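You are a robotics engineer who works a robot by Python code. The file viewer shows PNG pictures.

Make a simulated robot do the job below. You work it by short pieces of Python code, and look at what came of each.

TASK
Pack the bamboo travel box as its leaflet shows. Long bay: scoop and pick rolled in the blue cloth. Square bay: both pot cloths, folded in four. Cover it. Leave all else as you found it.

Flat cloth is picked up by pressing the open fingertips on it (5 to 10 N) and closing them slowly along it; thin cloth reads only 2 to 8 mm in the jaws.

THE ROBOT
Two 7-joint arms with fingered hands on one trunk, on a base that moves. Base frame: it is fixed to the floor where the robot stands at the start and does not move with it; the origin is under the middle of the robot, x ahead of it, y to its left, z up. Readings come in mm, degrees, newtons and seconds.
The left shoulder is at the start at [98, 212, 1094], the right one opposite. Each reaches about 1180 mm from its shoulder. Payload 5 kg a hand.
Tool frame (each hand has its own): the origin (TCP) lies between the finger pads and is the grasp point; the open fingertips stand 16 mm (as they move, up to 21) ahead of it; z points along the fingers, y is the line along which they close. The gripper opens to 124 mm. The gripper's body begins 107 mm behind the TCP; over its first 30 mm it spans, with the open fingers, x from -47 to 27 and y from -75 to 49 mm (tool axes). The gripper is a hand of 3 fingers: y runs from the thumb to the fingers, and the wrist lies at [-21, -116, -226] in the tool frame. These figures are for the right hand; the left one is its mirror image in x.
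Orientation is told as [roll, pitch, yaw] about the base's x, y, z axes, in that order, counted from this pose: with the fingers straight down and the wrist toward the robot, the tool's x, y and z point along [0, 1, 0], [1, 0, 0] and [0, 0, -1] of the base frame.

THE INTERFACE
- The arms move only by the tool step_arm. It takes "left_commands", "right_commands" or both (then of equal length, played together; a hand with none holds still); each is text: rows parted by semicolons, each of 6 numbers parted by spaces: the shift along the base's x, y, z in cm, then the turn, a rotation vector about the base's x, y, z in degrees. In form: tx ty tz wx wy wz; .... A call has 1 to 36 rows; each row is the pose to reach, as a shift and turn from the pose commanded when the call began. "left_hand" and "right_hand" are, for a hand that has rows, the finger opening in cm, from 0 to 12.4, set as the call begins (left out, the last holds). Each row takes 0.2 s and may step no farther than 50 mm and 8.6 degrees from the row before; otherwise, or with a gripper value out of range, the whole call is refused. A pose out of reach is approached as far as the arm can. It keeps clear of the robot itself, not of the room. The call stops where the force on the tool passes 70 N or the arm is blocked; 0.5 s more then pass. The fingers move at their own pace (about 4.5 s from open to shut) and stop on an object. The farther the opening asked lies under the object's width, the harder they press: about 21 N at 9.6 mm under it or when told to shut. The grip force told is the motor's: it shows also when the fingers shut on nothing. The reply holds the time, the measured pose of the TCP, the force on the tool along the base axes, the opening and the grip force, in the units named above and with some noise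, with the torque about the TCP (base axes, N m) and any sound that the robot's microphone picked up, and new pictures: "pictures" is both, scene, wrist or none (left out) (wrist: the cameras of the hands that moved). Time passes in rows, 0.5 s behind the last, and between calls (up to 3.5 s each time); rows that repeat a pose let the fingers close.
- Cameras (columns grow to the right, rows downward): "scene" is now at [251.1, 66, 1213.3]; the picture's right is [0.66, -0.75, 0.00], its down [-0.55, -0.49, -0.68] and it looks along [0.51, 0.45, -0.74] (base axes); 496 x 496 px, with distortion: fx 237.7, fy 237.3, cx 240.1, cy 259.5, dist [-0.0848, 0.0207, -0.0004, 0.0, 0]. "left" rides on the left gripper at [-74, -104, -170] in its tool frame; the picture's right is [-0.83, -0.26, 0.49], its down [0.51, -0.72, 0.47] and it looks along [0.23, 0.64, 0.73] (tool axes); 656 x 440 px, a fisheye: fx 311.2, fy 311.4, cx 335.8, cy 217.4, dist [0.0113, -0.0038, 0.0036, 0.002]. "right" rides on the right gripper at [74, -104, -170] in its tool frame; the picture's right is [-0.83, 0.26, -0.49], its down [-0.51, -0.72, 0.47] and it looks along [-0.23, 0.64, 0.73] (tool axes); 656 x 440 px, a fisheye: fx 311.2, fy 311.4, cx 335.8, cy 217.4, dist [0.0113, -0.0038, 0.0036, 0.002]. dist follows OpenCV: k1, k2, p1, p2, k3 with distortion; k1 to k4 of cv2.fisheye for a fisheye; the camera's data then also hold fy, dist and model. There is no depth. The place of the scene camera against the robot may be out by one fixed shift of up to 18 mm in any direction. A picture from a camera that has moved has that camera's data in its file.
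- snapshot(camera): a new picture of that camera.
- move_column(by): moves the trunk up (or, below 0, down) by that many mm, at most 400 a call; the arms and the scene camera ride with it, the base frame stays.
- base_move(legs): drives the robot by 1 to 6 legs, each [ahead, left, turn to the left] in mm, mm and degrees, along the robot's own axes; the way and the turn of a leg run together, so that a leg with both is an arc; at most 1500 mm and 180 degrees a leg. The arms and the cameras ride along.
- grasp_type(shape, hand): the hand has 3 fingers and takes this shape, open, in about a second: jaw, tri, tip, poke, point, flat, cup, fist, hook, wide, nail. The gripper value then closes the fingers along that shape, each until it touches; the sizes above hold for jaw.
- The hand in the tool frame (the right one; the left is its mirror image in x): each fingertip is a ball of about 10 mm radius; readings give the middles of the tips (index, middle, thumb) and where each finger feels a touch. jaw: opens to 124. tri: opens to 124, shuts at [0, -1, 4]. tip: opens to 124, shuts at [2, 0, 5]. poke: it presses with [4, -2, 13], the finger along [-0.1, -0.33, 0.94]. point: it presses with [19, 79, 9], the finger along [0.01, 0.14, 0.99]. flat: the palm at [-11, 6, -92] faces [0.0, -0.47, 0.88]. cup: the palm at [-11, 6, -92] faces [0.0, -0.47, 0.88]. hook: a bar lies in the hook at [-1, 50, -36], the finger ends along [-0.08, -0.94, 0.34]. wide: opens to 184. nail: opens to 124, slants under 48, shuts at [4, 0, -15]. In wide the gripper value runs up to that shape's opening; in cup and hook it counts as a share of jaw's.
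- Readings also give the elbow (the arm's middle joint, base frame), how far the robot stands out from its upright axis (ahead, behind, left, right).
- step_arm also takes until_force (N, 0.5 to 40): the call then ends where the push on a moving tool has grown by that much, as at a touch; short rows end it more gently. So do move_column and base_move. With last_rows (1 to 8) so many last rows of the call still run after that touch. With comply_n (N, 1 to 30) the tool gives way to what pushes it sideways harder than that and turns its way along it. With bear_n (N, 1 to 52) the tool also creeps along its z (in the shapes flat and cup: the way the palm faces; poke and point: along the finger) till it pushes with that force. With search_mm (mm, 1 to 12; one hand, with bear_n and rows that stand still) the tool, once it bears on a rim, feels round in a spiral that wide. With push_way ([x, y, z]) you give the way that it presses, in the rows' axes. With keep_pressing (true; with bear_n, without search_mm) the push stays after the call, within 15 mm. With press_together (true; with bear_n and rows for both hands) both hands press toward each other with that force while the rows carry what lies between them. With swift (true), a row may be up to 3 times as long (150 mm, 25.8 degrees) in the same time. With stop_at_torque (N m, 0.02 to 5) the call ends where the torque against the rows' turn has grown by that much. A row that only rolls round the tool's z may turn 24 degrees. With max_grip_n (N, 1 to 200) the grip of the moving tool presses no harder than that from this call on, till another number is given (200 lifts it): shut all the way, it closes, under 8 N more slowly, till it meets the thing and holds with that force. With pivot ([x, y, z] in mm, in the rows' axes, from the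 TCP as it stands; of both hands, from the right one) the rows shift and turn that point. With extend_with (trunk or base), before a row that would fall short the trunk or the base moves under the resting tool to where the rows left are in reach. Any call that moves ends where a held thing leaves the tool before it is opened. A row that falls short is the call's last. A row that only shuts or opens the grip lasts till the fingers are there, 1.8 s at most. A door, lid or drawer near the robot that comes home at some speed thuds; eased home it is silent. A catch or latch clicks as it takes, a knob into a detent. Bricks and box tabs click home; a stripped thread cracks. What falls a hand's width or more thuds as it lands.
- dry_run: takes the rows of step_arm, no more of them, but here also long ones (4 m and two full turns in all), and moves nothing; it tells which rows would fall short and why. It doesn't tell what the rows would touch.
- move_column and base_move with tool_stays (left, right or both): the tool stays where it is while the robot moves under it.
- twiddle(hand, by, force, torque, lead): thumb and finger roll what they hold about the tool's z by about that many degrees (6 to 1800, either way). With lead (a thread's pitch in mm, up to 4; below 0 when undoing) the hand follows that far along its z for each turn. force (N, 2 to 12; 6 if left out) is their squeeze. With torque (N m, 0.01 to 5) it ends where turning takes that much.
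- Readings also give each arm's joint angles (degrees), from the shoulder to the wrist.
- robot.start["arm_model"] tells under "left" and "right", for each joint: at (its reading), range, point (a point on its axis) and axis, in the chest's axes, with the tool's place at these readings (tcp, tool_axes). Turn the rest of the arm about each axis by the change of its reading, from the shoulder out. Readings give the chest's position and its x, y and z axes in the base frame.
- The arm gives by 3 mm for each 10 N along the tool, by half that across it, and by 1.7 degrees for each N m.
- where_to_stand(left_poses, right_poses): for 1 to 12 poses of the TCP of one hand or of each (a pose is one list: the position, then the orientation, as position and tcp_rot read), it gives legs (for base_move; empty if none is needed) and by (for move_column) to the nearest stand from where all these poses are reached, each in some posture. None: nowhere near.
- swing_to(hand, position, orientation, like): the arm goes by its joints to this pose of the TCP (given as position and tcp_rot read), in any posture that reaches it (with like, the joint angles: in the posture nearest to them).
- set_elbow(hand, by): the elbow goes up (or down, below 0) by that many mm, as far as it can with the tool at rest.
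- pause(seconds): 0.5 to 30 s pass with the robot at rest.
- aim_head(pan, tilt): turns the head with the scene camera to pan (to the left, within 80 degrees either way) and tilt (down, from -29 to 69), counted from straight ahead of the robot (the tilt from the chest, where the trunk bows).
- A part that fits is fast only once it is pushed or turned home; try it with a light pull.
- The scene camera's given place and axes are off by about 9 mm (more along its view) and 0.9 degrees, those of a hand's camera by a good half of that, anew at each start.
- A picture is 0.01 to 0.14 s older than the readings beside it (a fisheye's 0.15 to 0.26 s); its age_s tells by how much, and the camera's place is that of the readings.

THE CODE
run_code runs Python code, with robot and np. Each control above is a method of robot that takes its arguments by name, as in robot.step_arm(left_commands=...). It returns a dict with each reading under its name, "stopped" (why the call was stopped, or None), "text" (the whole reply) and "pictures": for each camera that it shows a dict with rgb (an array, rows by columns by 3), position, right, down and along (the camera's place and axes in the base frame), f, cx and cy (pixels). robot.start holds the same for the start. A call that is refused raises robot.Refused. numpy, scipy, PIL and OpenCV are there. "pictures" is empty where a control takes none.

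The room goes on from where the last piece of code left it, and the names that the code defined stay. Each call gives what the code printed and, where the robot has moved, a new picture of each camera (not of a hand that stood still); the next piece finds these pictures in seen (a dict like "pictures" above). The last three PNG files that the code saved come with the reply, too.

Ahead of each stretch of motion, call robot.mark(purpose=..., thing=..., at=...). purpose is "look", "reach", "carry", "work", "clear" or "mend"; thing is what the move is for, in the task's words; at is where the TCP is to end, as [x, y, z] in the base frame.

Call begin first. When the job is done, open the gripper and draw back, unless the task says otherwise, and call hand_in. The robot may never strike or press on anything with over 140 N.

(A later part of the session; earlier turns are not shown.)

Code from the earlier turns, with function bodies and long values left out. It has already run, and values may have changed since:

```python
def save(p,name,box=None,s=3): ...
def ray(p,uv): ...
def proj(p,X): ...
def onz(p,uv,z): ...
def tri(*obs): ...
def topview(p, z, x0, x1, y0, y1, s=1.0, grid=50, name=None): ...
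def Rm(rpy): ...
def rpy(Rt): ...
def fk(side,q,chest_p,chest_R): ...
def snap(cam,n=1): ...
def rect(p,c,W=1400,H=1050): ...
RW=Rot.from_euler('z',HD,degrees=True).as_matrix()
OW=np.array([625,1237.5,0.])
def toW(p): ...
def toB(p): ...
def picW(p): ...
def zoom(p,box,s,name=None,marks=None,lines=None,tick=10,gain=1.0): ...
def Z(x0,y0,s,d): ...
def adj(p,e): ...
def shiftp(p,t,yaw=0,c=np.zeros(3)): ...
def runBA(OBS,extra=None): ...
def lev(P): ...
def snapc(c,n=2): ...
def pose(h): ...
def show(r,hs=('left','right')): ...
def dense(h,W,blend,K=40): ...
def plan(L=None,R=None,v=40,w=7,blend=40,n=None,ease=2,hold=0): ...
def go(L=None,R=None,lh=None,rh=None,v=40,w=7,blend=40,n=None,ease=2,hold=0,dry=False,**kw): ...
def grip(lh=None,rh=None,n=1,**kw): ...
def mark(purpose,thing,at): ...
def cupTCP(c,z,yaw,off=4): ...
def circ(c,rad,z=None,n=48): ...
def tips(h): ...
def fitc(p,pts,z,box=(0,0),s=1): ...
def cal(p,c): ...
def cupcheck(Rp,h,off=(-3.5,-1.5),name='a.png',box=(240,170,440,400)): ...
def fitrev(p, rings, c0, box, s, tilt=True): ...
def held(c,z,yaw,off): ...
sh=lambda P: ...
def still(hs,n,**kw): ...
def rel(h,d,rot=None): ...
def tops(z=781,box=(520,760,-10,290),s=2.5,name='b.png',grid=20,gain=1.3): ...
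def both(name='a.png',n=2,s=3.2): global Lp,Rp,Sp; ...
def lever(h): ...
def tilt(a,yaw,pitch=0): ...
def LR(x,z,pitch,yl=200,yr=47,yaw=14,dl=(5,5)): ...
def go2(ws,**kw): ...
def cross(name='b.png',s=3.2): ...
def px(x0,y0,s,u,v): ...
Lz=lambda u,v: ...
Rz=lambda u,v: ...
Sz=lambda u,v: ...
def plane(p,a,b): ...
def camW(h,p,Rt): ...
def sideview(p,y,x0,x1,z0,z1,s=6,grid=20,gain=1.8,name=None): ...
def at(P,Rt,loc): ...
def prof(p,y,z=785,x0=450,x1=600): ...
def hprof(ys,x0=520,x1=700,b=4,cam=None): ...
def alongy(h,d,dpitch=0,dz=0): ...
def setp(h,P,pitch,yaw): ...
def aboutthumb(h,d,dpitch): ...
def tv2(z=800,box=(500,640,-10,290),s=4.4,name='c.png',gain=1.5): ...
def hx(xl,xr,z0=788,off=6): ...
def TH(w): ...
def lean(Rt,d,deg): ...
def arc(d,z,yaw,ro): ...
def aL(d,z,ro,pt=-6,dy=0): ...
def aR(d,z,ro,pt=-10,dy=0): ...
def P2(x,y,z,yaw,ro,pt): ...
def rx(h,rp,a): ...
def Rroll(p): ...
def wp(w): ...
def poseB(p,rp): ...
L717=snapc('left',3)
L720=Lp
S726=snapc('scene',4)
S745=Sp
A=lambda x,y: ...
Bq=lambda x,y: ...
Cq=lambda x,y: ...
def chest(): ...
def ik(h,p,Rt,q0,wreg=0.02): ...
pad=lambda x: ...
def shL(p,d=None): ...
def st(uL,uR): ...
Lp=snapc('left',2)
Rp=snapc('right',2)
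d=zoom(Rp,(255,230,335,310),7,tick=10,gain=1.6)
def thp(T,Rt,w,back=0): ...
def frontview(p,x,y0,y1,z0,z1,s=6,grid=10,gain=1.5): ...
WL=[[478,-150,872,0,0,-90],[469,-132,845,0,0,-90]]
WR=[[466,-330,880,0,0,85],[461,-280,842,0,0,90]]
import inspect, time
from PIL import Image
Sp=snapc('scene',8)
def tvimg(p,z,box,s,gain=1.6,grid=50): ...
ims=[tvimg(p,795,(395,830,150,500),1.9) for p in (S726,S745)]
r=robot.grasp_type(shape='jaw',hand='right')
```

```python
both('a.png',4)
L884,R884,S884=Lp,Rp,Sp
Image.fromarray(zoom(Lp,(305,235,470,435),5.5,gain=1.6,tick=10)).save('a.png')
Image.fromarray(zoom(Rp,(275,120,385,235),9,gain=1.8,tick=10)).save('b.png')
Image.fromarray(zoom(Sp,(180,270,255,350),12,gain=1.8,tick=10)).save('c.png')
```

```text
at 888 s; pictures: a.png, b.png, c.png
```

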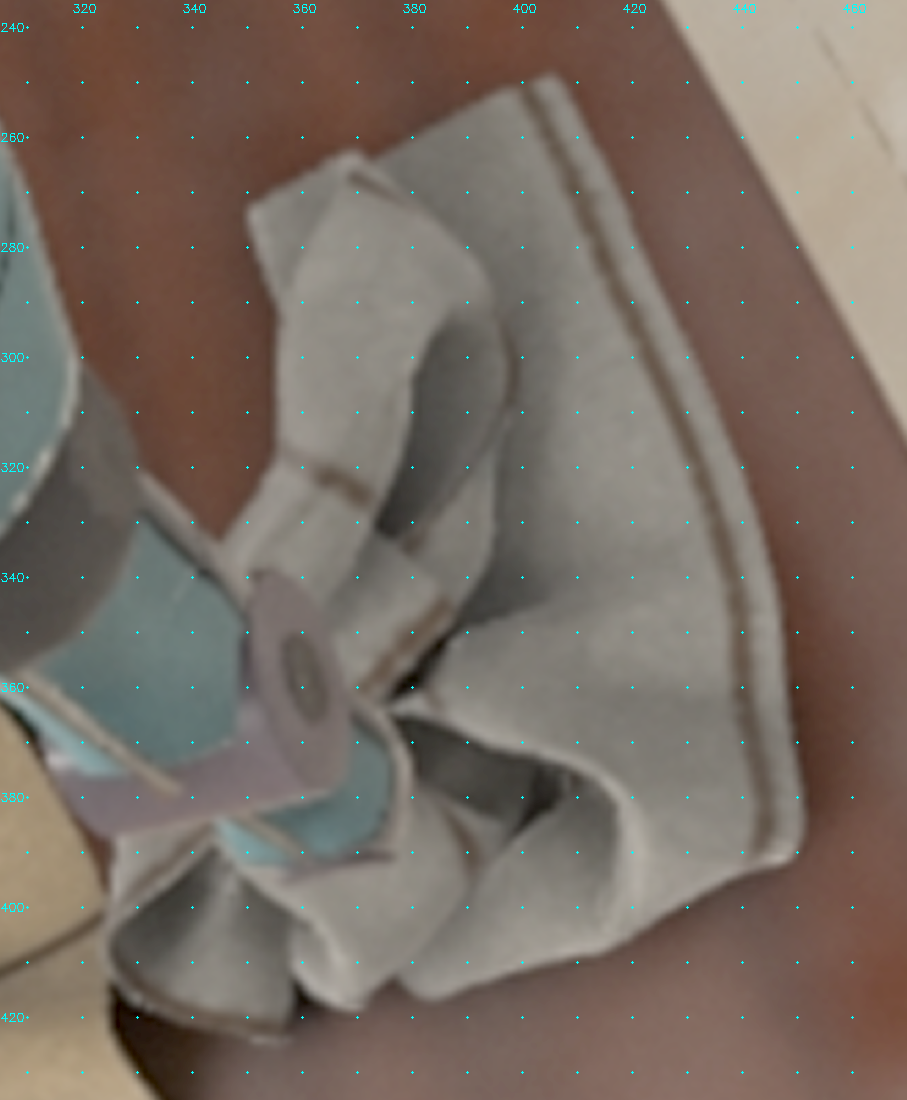

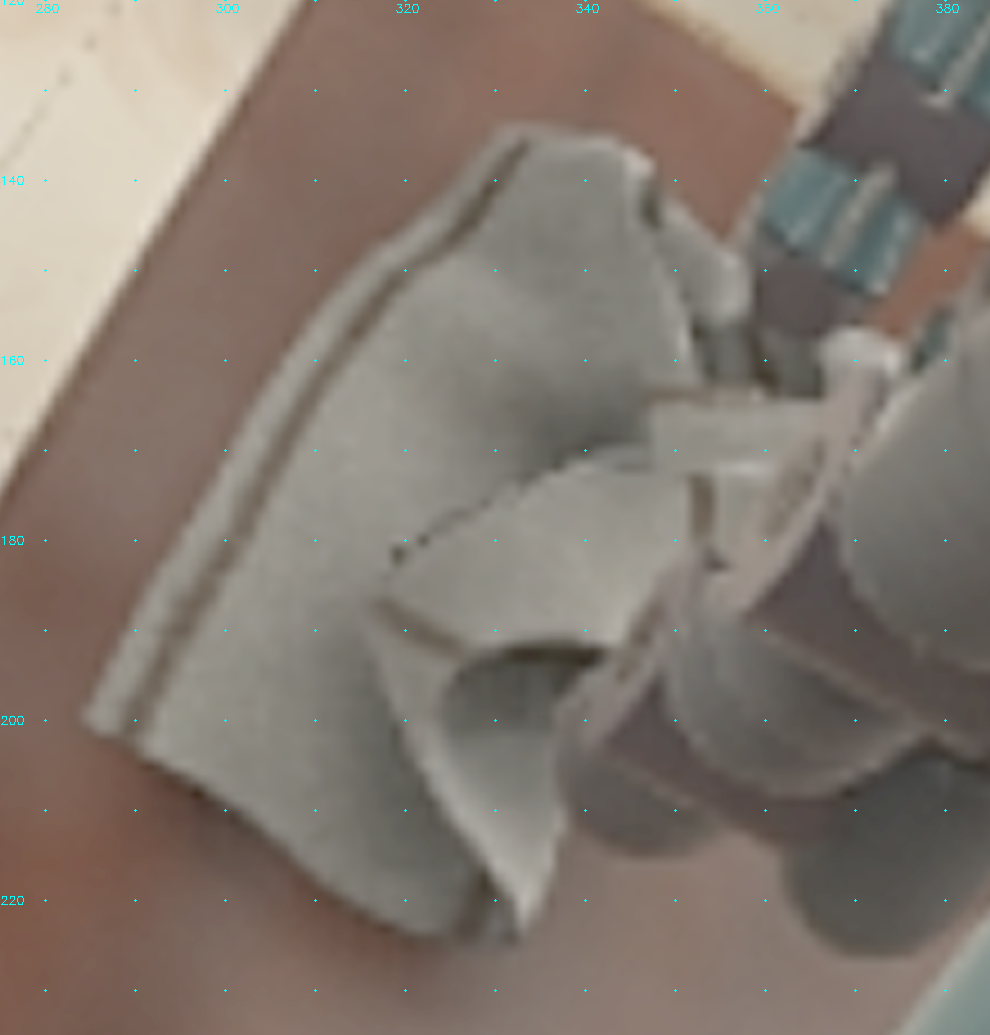

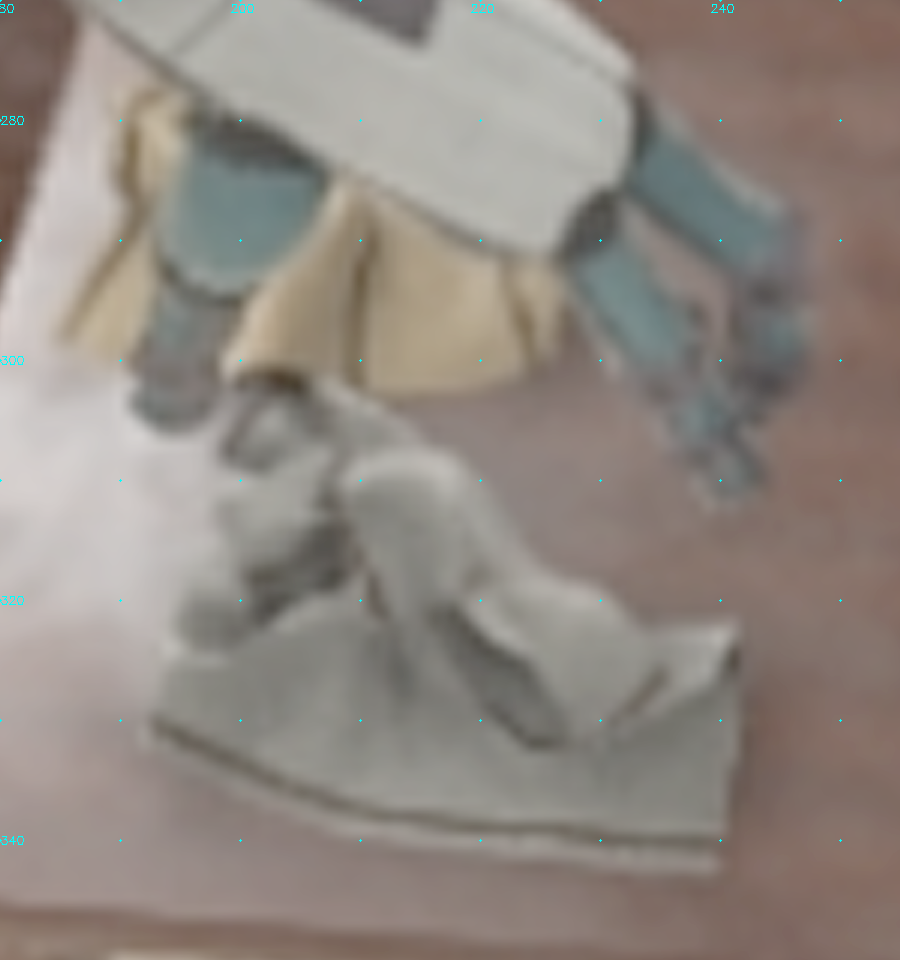

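```python
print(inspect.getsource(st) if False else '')
for nm,uL,uR in [('A',(405.5,248.5),(284,200)),('Astripe',(400.5,250.5),(289.5,202.5)),('B',(450.5,391),(330.5,134)),('Bstripe',(444,391.5),(333.5,135.5)),('C?',(387,343),(347,164.5)),('sideA',(350,272.5),(332.5,224))]:
    print(nm, st(uL,uR))
print(tri((L717,proj(L717,np.array([440,235,795.]))),(L720,proj(L720,np.array([424,232,795.])))))
print(tri((L717,proj(L717,np.array([445,402,795.]))),(L720,proj(L720,np.array([448,402,795.])))))
Image.fromarray(tvimg(Lp,790,(395,620,200,450),4,grid=20,gain=1.4)).save('a.png')
Image.fromarray(tvimg(Rp,790,(395,620,200,450),4,grid=20,gain=1.4)).save('b.png')
```

```text
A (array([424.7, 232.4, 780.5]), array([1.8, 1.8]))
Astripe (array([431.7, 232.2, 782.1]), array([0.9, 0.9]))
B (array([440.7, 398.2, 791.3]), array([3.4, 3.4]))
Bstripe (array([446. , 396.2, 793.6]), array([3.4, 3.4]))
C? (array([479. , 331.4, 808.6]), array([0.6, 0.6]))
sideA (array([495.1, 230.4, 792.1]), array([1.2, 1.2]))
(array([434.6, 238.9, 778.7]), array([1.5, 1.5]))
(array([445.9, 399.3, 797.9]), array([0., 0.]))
at 888 s; pictures: a.png, b.png
```

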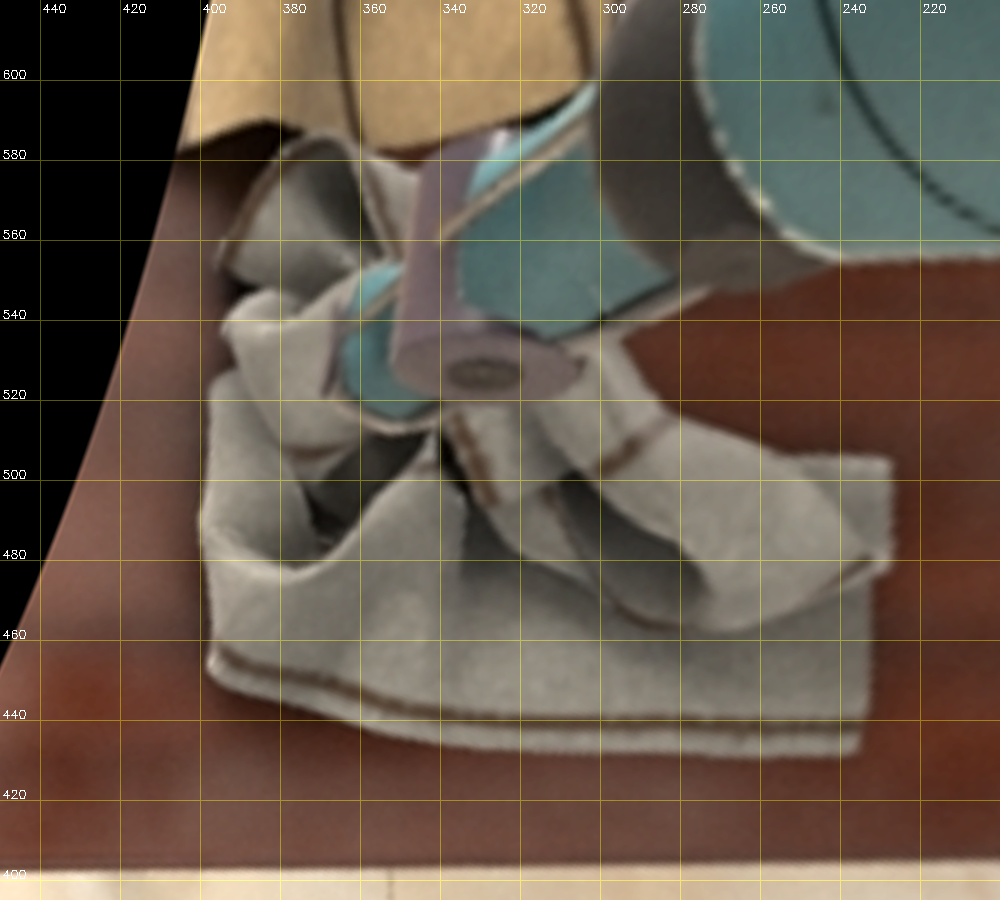

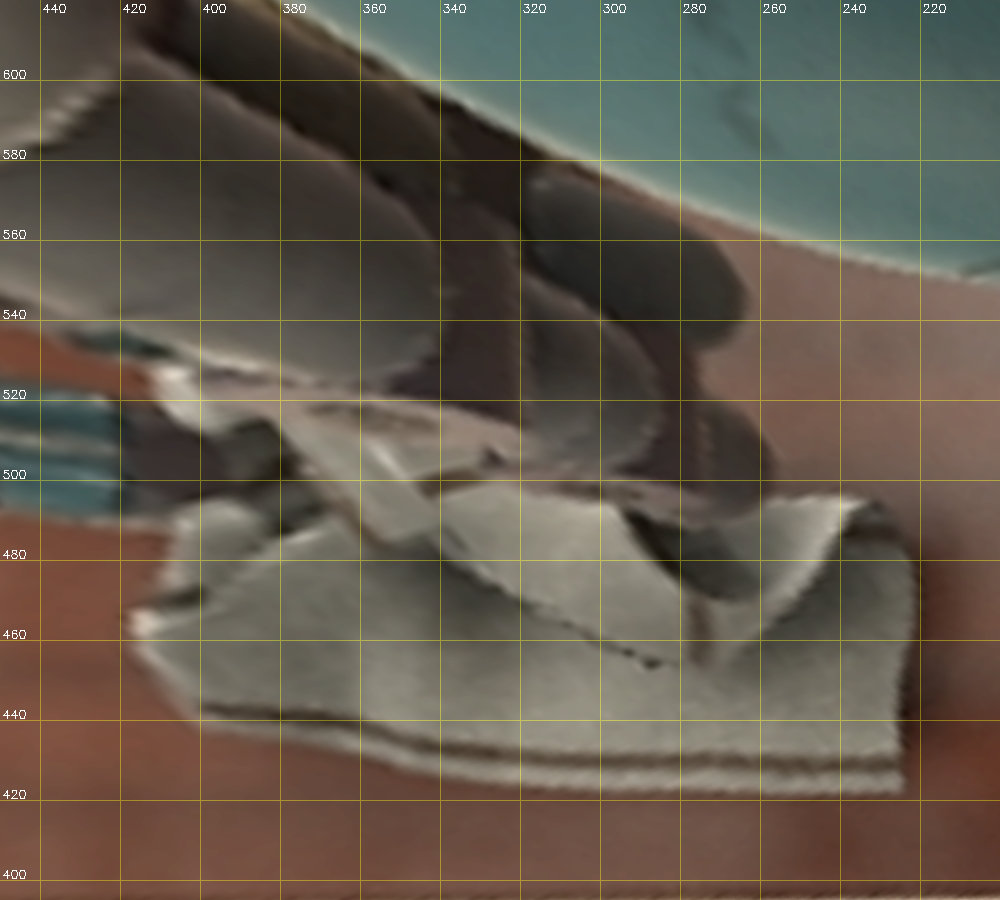

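```python
ims=[]
for p in (L720,S726):
    c=proj(p,np.array([480,330,795.])); h=75 if p is L720 else 45
    ims.append(zoom(p,(int(c[0]-h),int(c[1]-h*0.8),int(c[0]+h),int(c[1]+h*0.8)),600/h,gain=1.7,tick=0))
Image.fromarray(ims[0]).save('a.png'); Image.fromarray(ims[1]).save('b.png')
Image.fromarray(zoom(Lp,(370,350,470,435),11,gain=1.6,tick=10)).save('c.png')
```

```text
at 888 s; pictures: a.png, b.png, c.png
```

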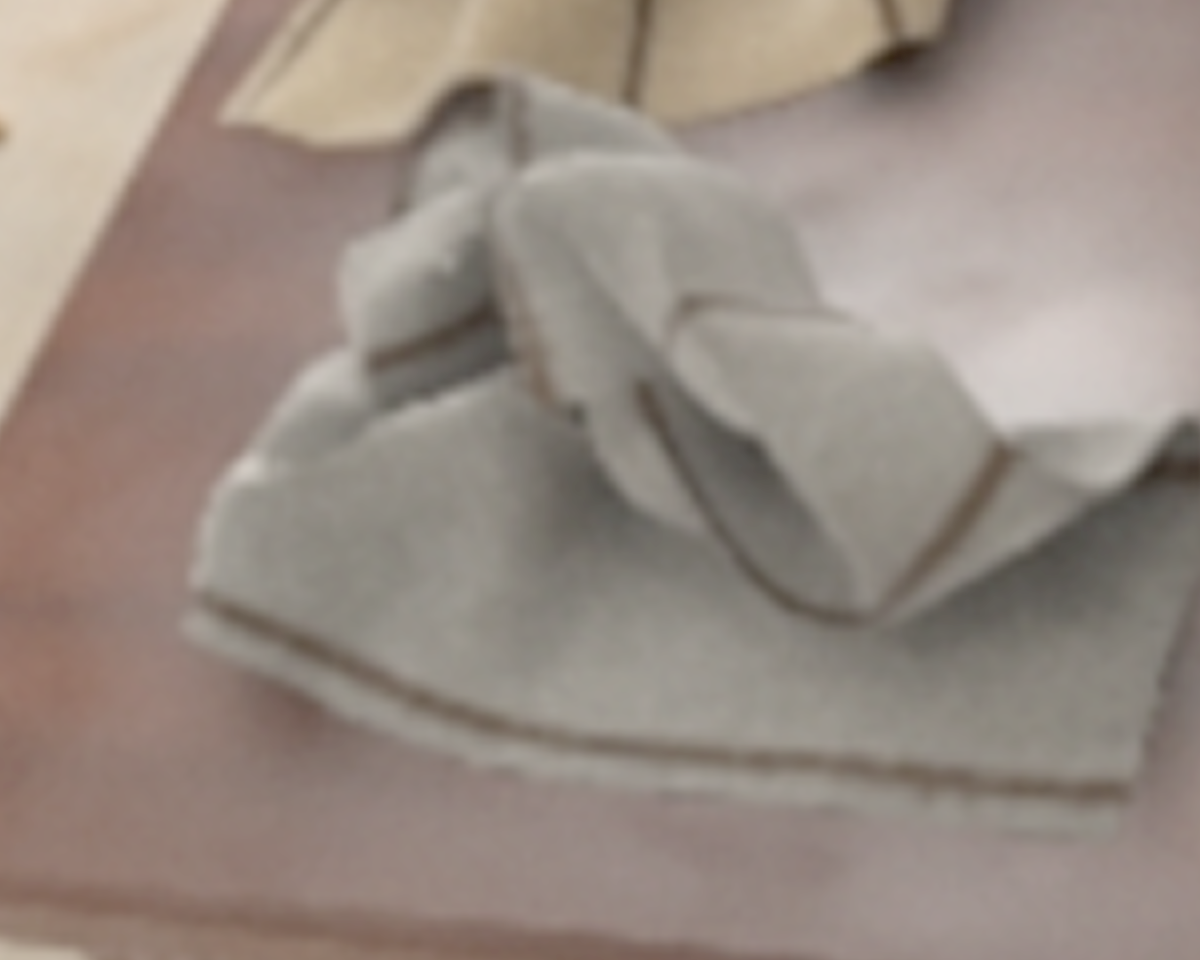

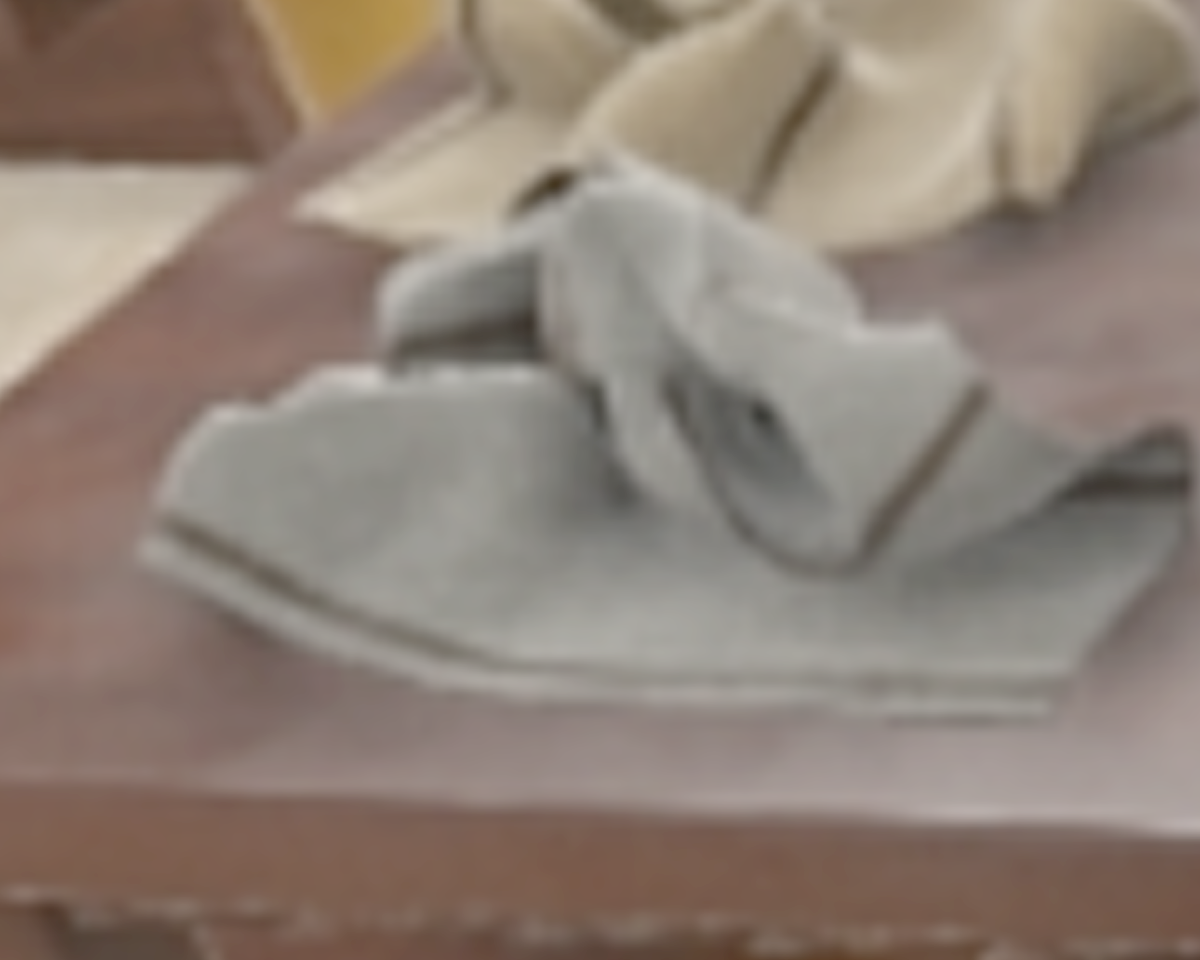

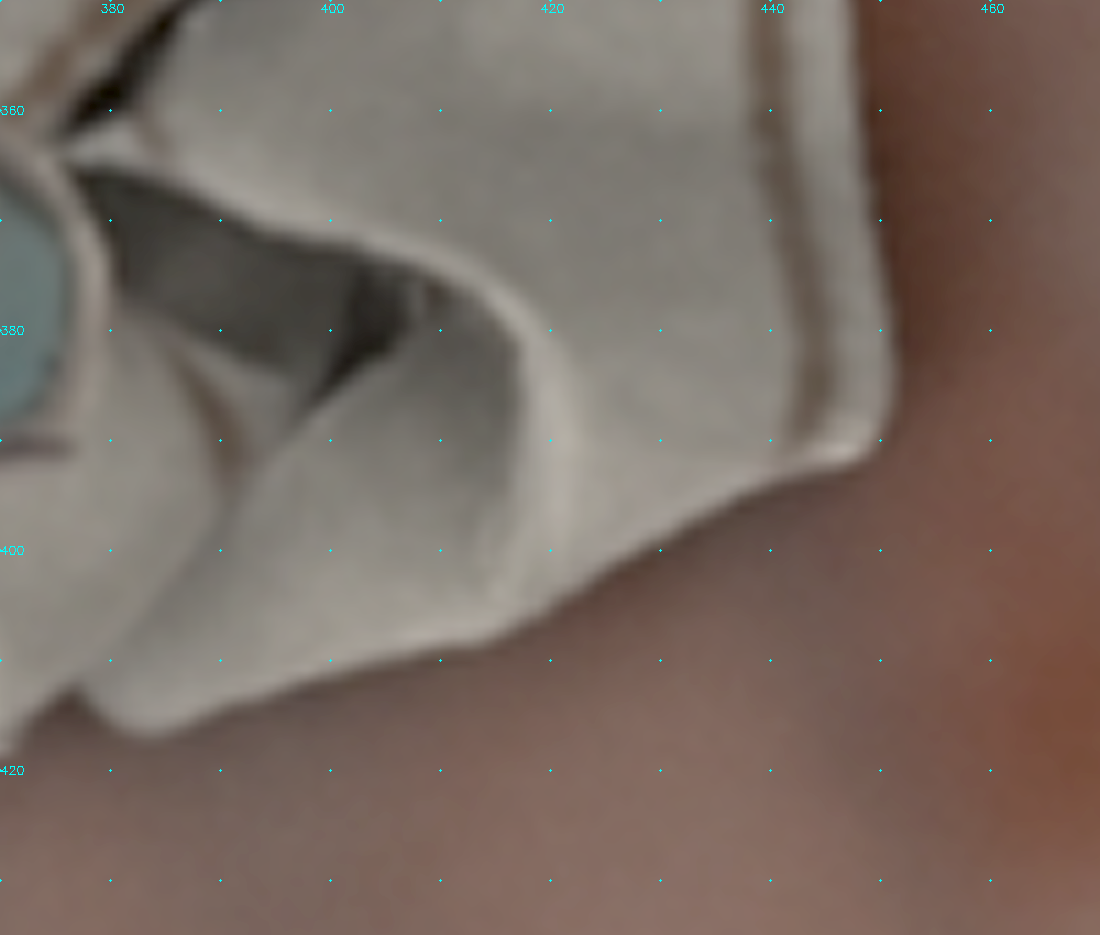

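```python
def FT(h,w): # middle of the two finger tips, tool frame
    return np.array([-3.5 if h=='right' else 3.5, w/2+10, 5.])
Rr=Rm([0,-45,8]); Rl=Rm([0,-45,-10])
pR=at(np.array([455,312,812.]),Rr,FT('right',70))
print(pR)
WR=[[455,150,925,0,-15,55],(pR+[-10,-10,60],Rr),(pR,Rr)]
WL=[[440,385,930,0,-15,-55],[375,455,880,0,-45,-10],[362,450,850,0,-45,-10]]
d=robot.dry_run(**plan(WL,WR,40,7)); print(d['text'][:400])
mark('reach','grey pot cloth',pR)
r=go(L=WL,R=WR,lh=45,rh=70,v=35,w=7,max_grip_n=16)
print(tips('right'))
both('a.png',3)
```

```text
(array([419.5, 310.5, 783.7]), array([[-0.1,  0.7,  0.7],
       [ 1. ,  0.1,  0.1],
       [ 0. ,  0.7, -0.7]]))
Traceback (most recent call last):
  File "code332", line 6, in <module>
    WR=[[455,150,925,0,-15,55],(pR+[-10,-10,60],Rr),(pR,Rr)]
                                ~~^~~~~~~~~~~~~
TypeError: can only concatenate tuple (not "list") to tuple
at 888 s; pictures: none, as the robot has not moved
```

```python
pR=at(np.array([455,312,812.]),Rr,FT('right',70))[0]
WR=[[455,150,925,0,-15,55],(pR+[-10,-10,60],Rr),(pR,Rr)]
WL=[[440,385,930,0,-15,-55],[375,455,880,0,-45,-10],[362,450,850,0,-45,-10]]
d=robot.dry_run(**plan(WL,WR,40,7)); print(d['text'][:400])
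print('thumb',pR+Rr@TH(70))
```

```text
every row is in reach
left fingertips at the last pose, as now bent (base frame): [[1134.0, 922.0, 897.0], [1158.0, 923.0, 897.0], [1138.0, 1025.0, 797.0]]
right fingertips at the last pose, as now bent (base frame): [[1041.0, 846.0, 828.0], [1019.0, 835.0, 830.0], [998.0, 938.0, 731.0]]
thumb [390.  306.4 748.5]
at 890 s; pictures: scene, right
```

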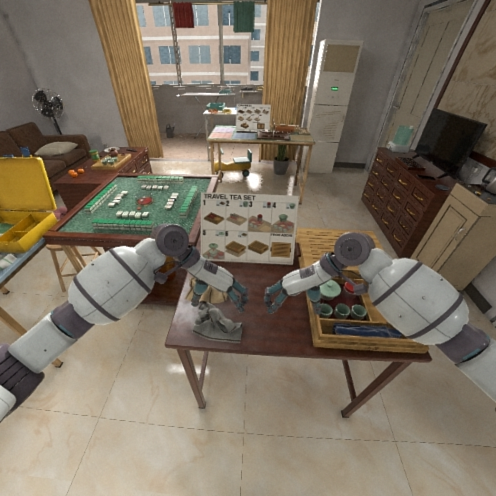

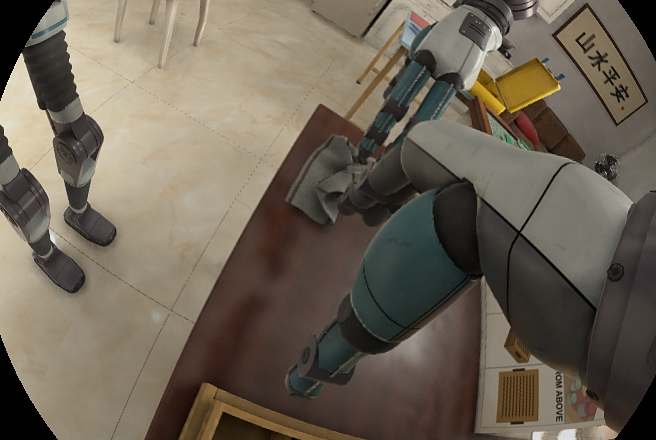

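```python
pR=at(np.array([453,312,812.]),Rr,FT('right',80))[0]
print('thumb',pR+Rr@TH(80))
WR=[[455,150,925,0,-15,55],(pR+[-10,-10,70],Rr),(pR,Rr)]
mark('reach','grey pot cloth',pR)
r=go(L=WL,R=WR,lh=45,rh=80,v=35,w=7,max_grip_n=16)
print(tips('right'))
both('a.png',3)
```

```text
thumb [380.9 305.4 741.4]
L p [362.6 450.2 850.6] rpy [  0.2 -45.1 -10.1] F [0.7 0.5 1. ] T [  2.  22. -17.] w 44.9 g 0.1 elb [-310.  563.  967.]
R p [414.5 310.4 780.5] rpy [  0.1 -45.2   8.1] F [ 0.8 -1.4 -1.2] T [  9. -14.  32.] w 79.3 g 0.1 elb [-105.  -84.  896.]
t 895.6 stopped: None ["left joints allow a turn about the tool's z of: [70.0, -20.0]", "right joints allow a turn about the tool's z of: [20.0, -310.0]"]
[[451.  323.9 812.4]
 [454.9 301.9 812.4]
 [381.  305.7 741.9]]
at 896 s; pictures: scene, right, left, a.png
```

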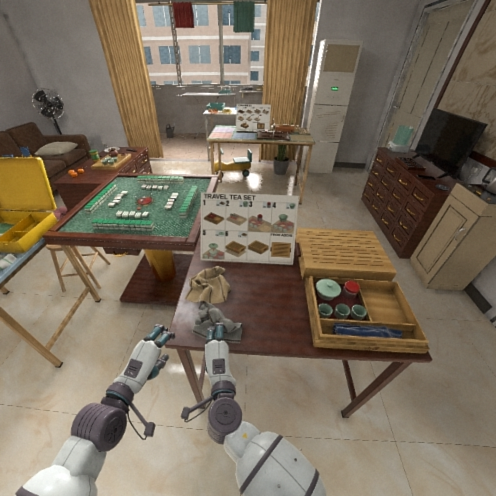

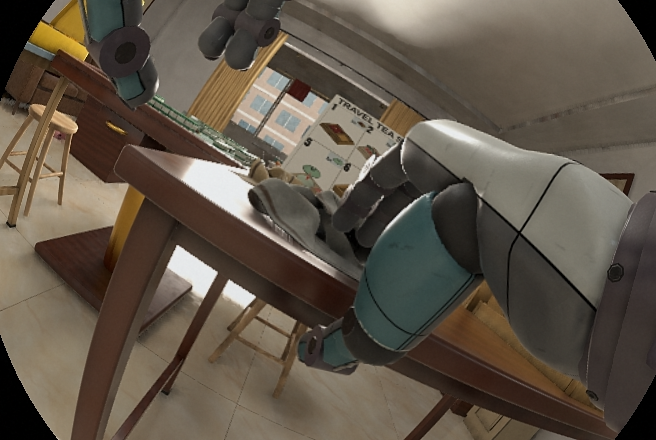

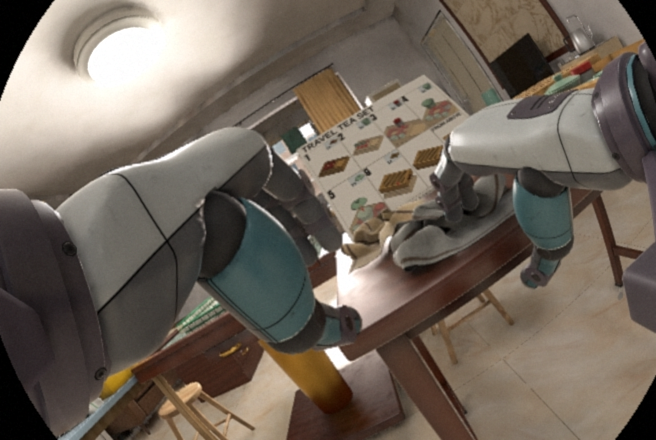

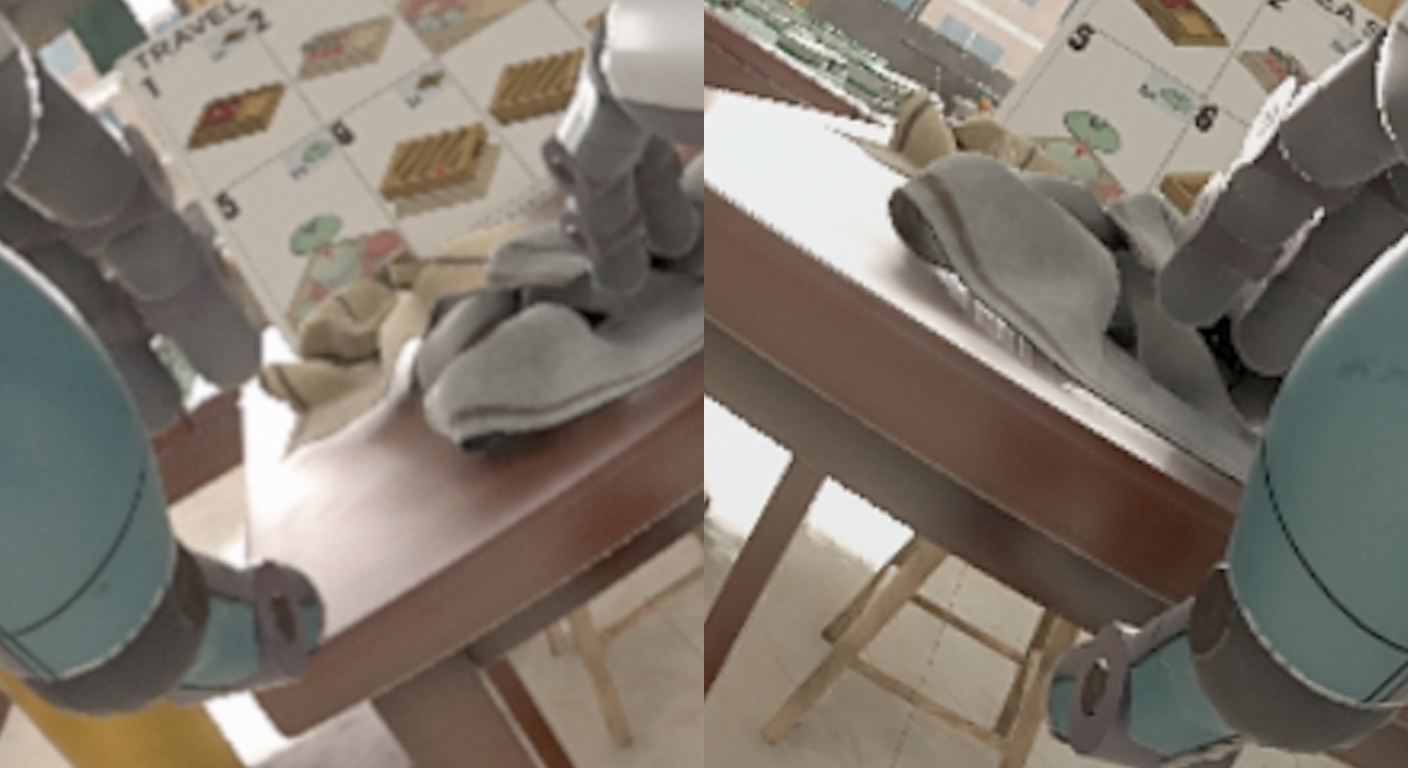

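```python
Image.fromarray(zoom(Rp,(235,160,375,290),8,gain=2.0,tick=10)).save('a.png')
Image.fromarray(zoom(Lp,(375,170,525,290),8,gain=1.8,tick=10)).save('b.png')
```

```text
at 896 s; pictures: a.png, b.png
```

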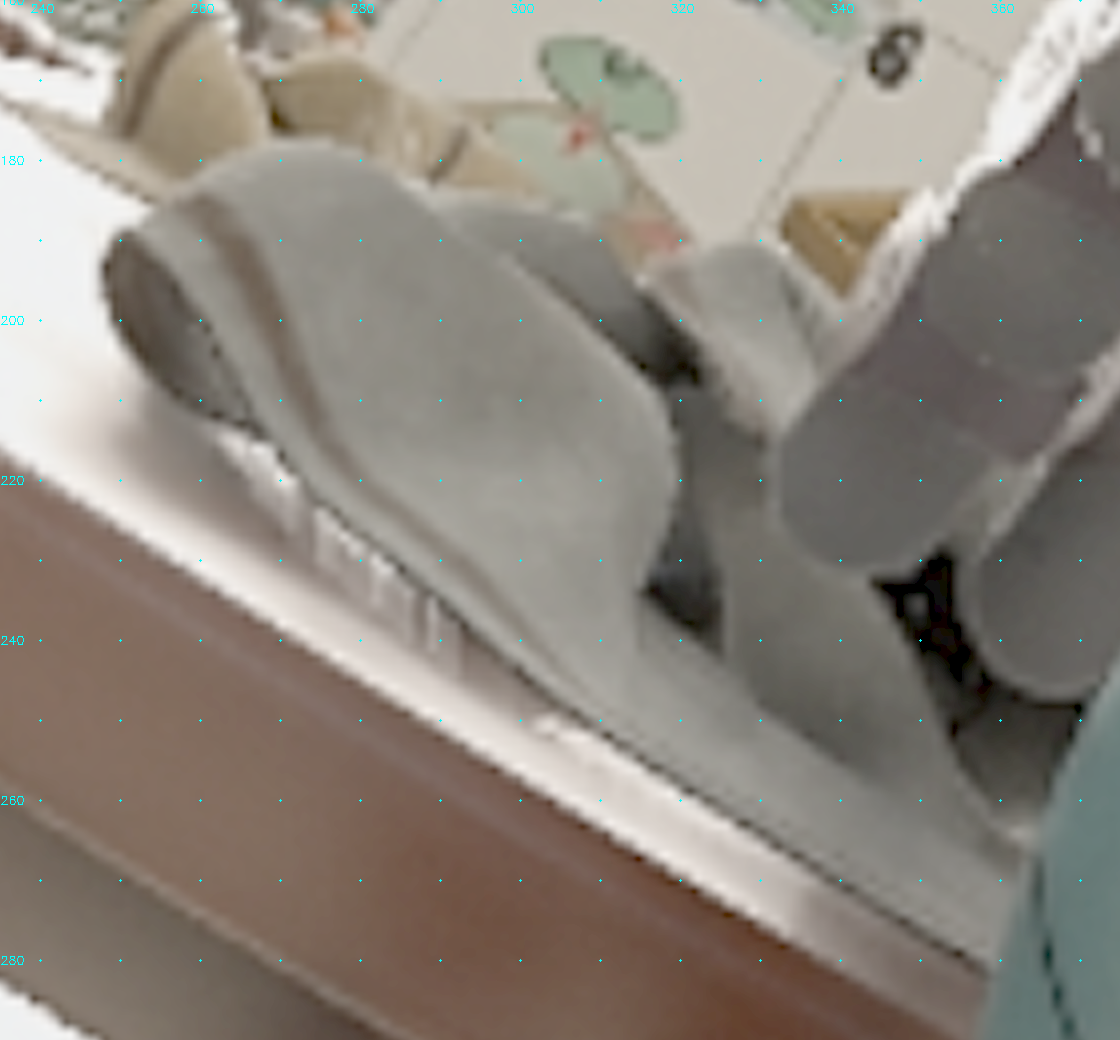

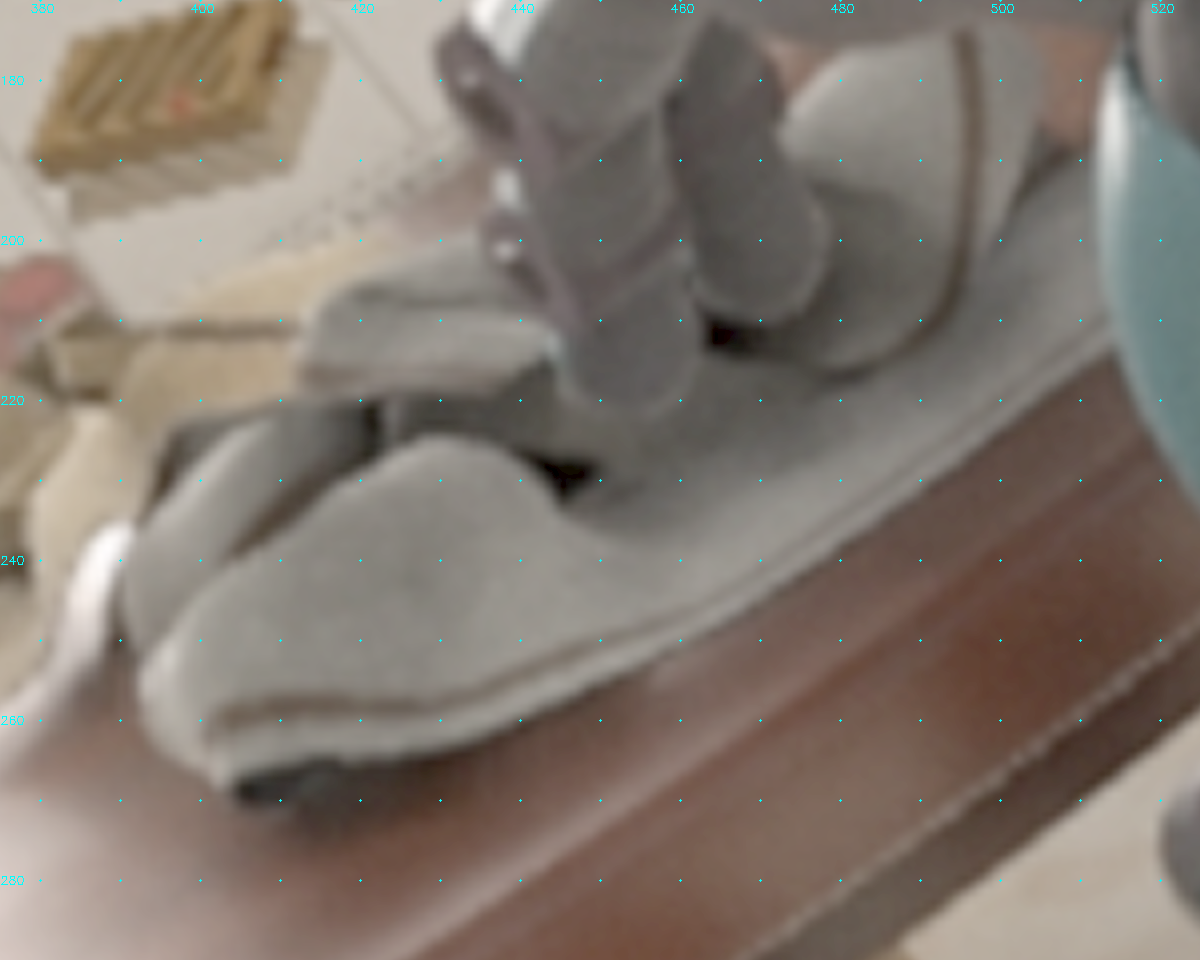

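```python
p0,_=pose('right')
mark('work','grey pot cloth',p0+[-46,-140,-18])
r=go(R=[(p0+[-2,-5,-13],Rr)],n=2,ease=0,hold=3,bear_n=3,push_way=[0,0,-1])
print(tips('right'))
```

```text
R p [412.  305.  759.5] rpy [  0.2 -44.7   7.6] F [ 0.9 -1.  -1. ] T [  9. -10.  24.] w 79.3 g 0.0 elb [-107.  -84.  896.]
t 897.1 stopped: None ["right joints allow a turn about the tool's z of: [20.0, -310.0]"]
[[448.8 318.2 791.1]
 [452.6 296.2 791.1]
 [378.1 300.6 721.2]]
at 897 s; pictures: scene, right
```

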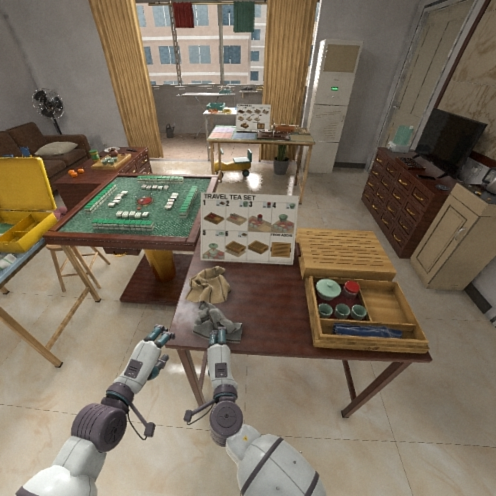

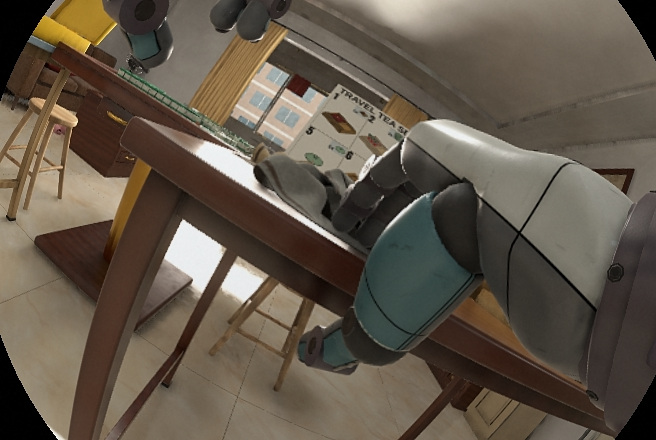

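```python
p0,R1=pose('right')
r=go(R=[(p0+[0,0,-2],Rr)],n=2,ease=0,hold=1,bear_n=3,push_way=[0,0,-1])
p0,R1=pose('right'); print(tips('right'))
r=go(R=[(p0+[-10,-60,0],Rr),(p0+[-36,-130,0],Rr)],v=14,ease=2,bear_n=3,push_way=[0,0,-1])
print(tips('right'))
both('a.png',3)
Image.fromarray(zoom(Sp,(185,285,275,365),11,gain=1.6,tick=0)).save('c.png')
```

```text
R p [411.6 304.9 756.6] rpy [ -0.5 -45.5   8.5] F [ 1.3 -1.8  3.5] T [ 11. -22.  25.] w 80.4 g 0.1 elb [-106.  -86.  896.]
t 898.3 stopped: None ["right joints allow a turn about the tool's z of: [20.0, -310.0]"]
[[449.1 318.9 789.8]
 [453.1 295.9 789.1]
 [378.4 300.  717.8]]
R p [376.7 176.  757.9] rpy [  0.3 -45.2   7.9] F [ 1.3 -0.5  3.2] T [  8. -25.  30.] w 79.5 g 0.0 elb [-157. -194.  930.]
t 901.1 stopped: None ["right joints allow a turn about the tool's z of: [40.0, -310.0]"]
[[412.9 190.  788.9]
 [416.2 166.1 789.2]
 [343.2 171.4 719.3]]
at 901 s; pictures: scene, right, a.png, c.png
```

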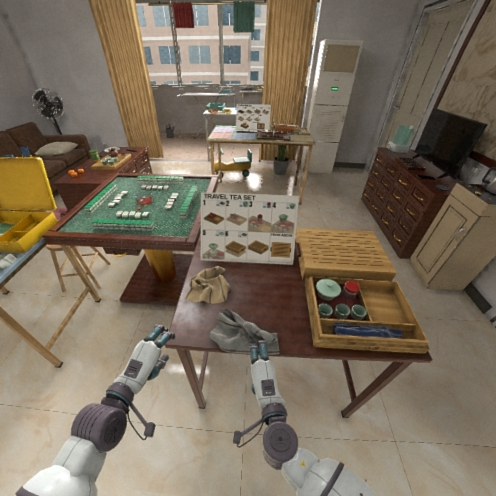

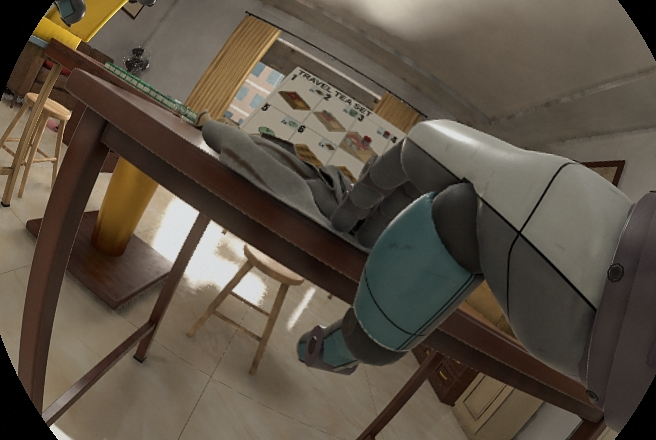

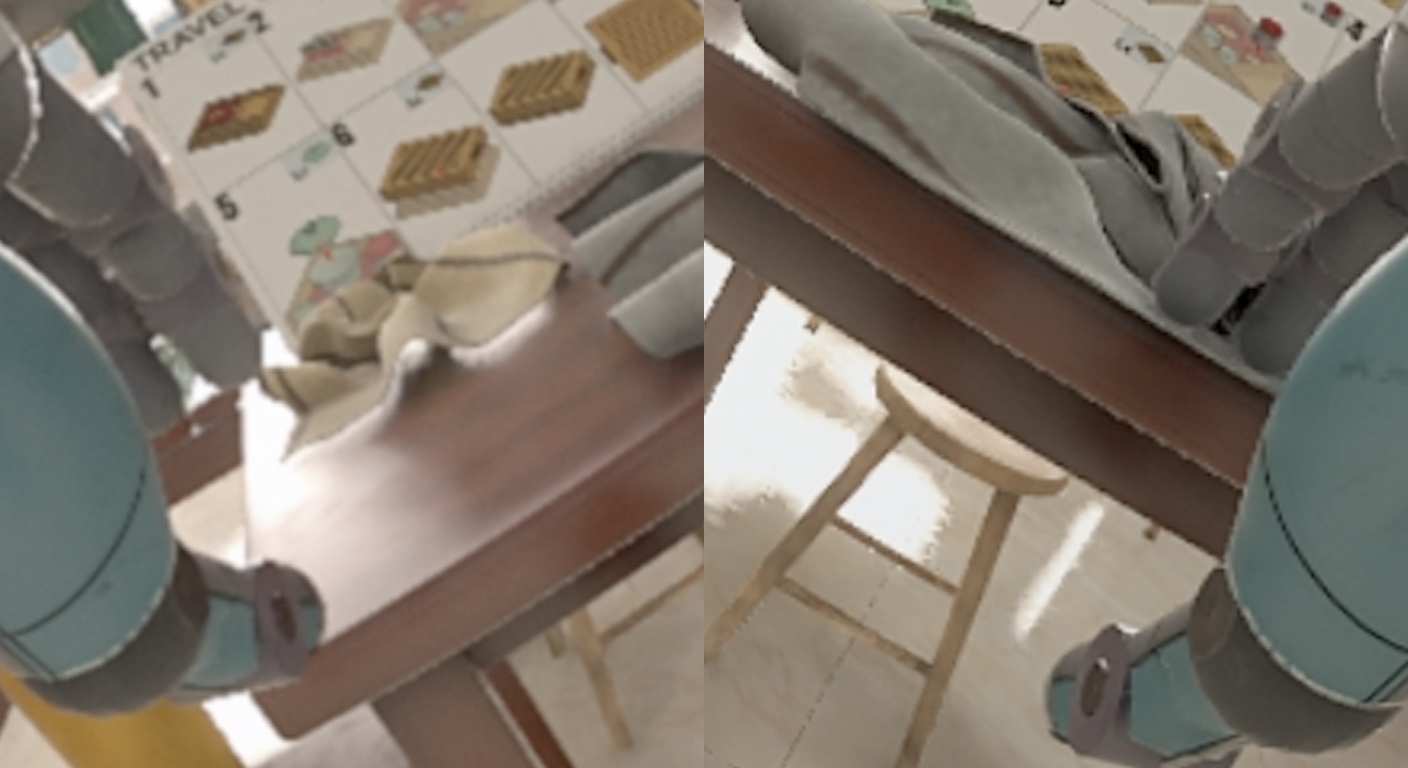

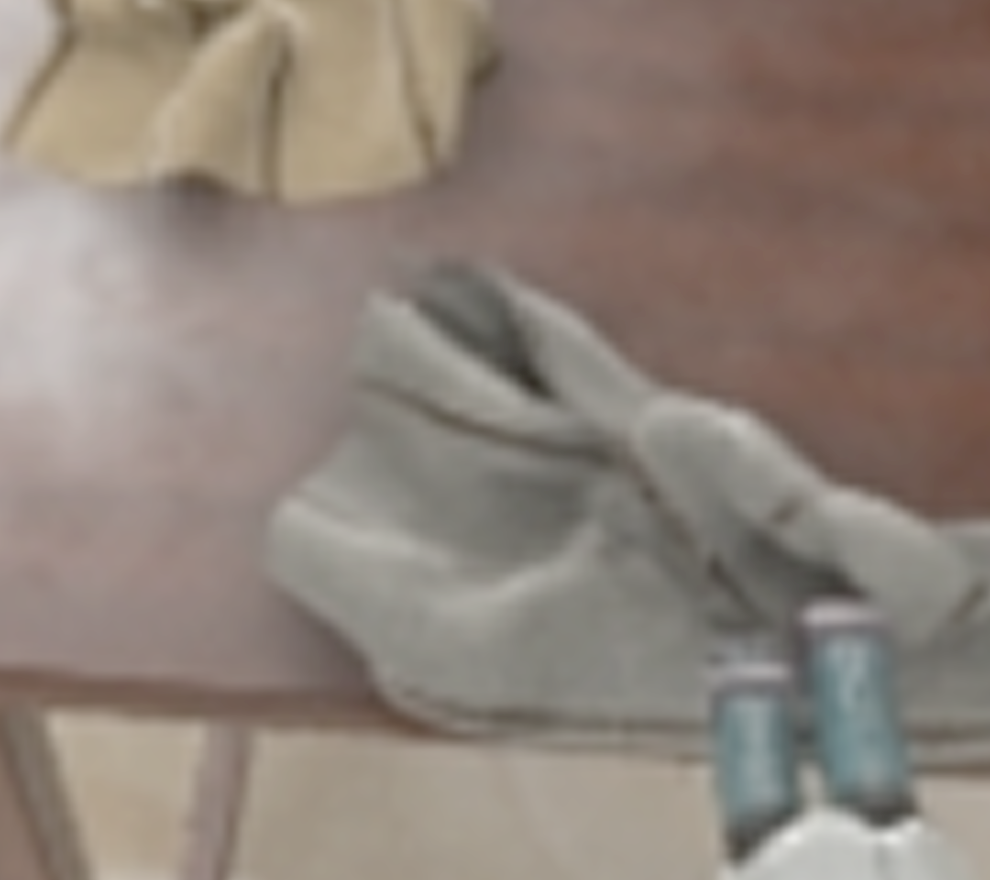

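```python
Image.fromarray(tvimg(Sp,781,(360,620,50,400),3.6,grid=20,gain=1.5)).save('a.png')
Image.fromarray(zoom(Lp,(420,110,600,280),6,gain=1.8,tick=10)).save('b.png')
Image.fromarray(zoom(Rp,(190,110,375,270),6,gain=2.0,tick=10)).save('c.png')
```

```text
at 901 s; pictures: a.png, b.png, c.png
```

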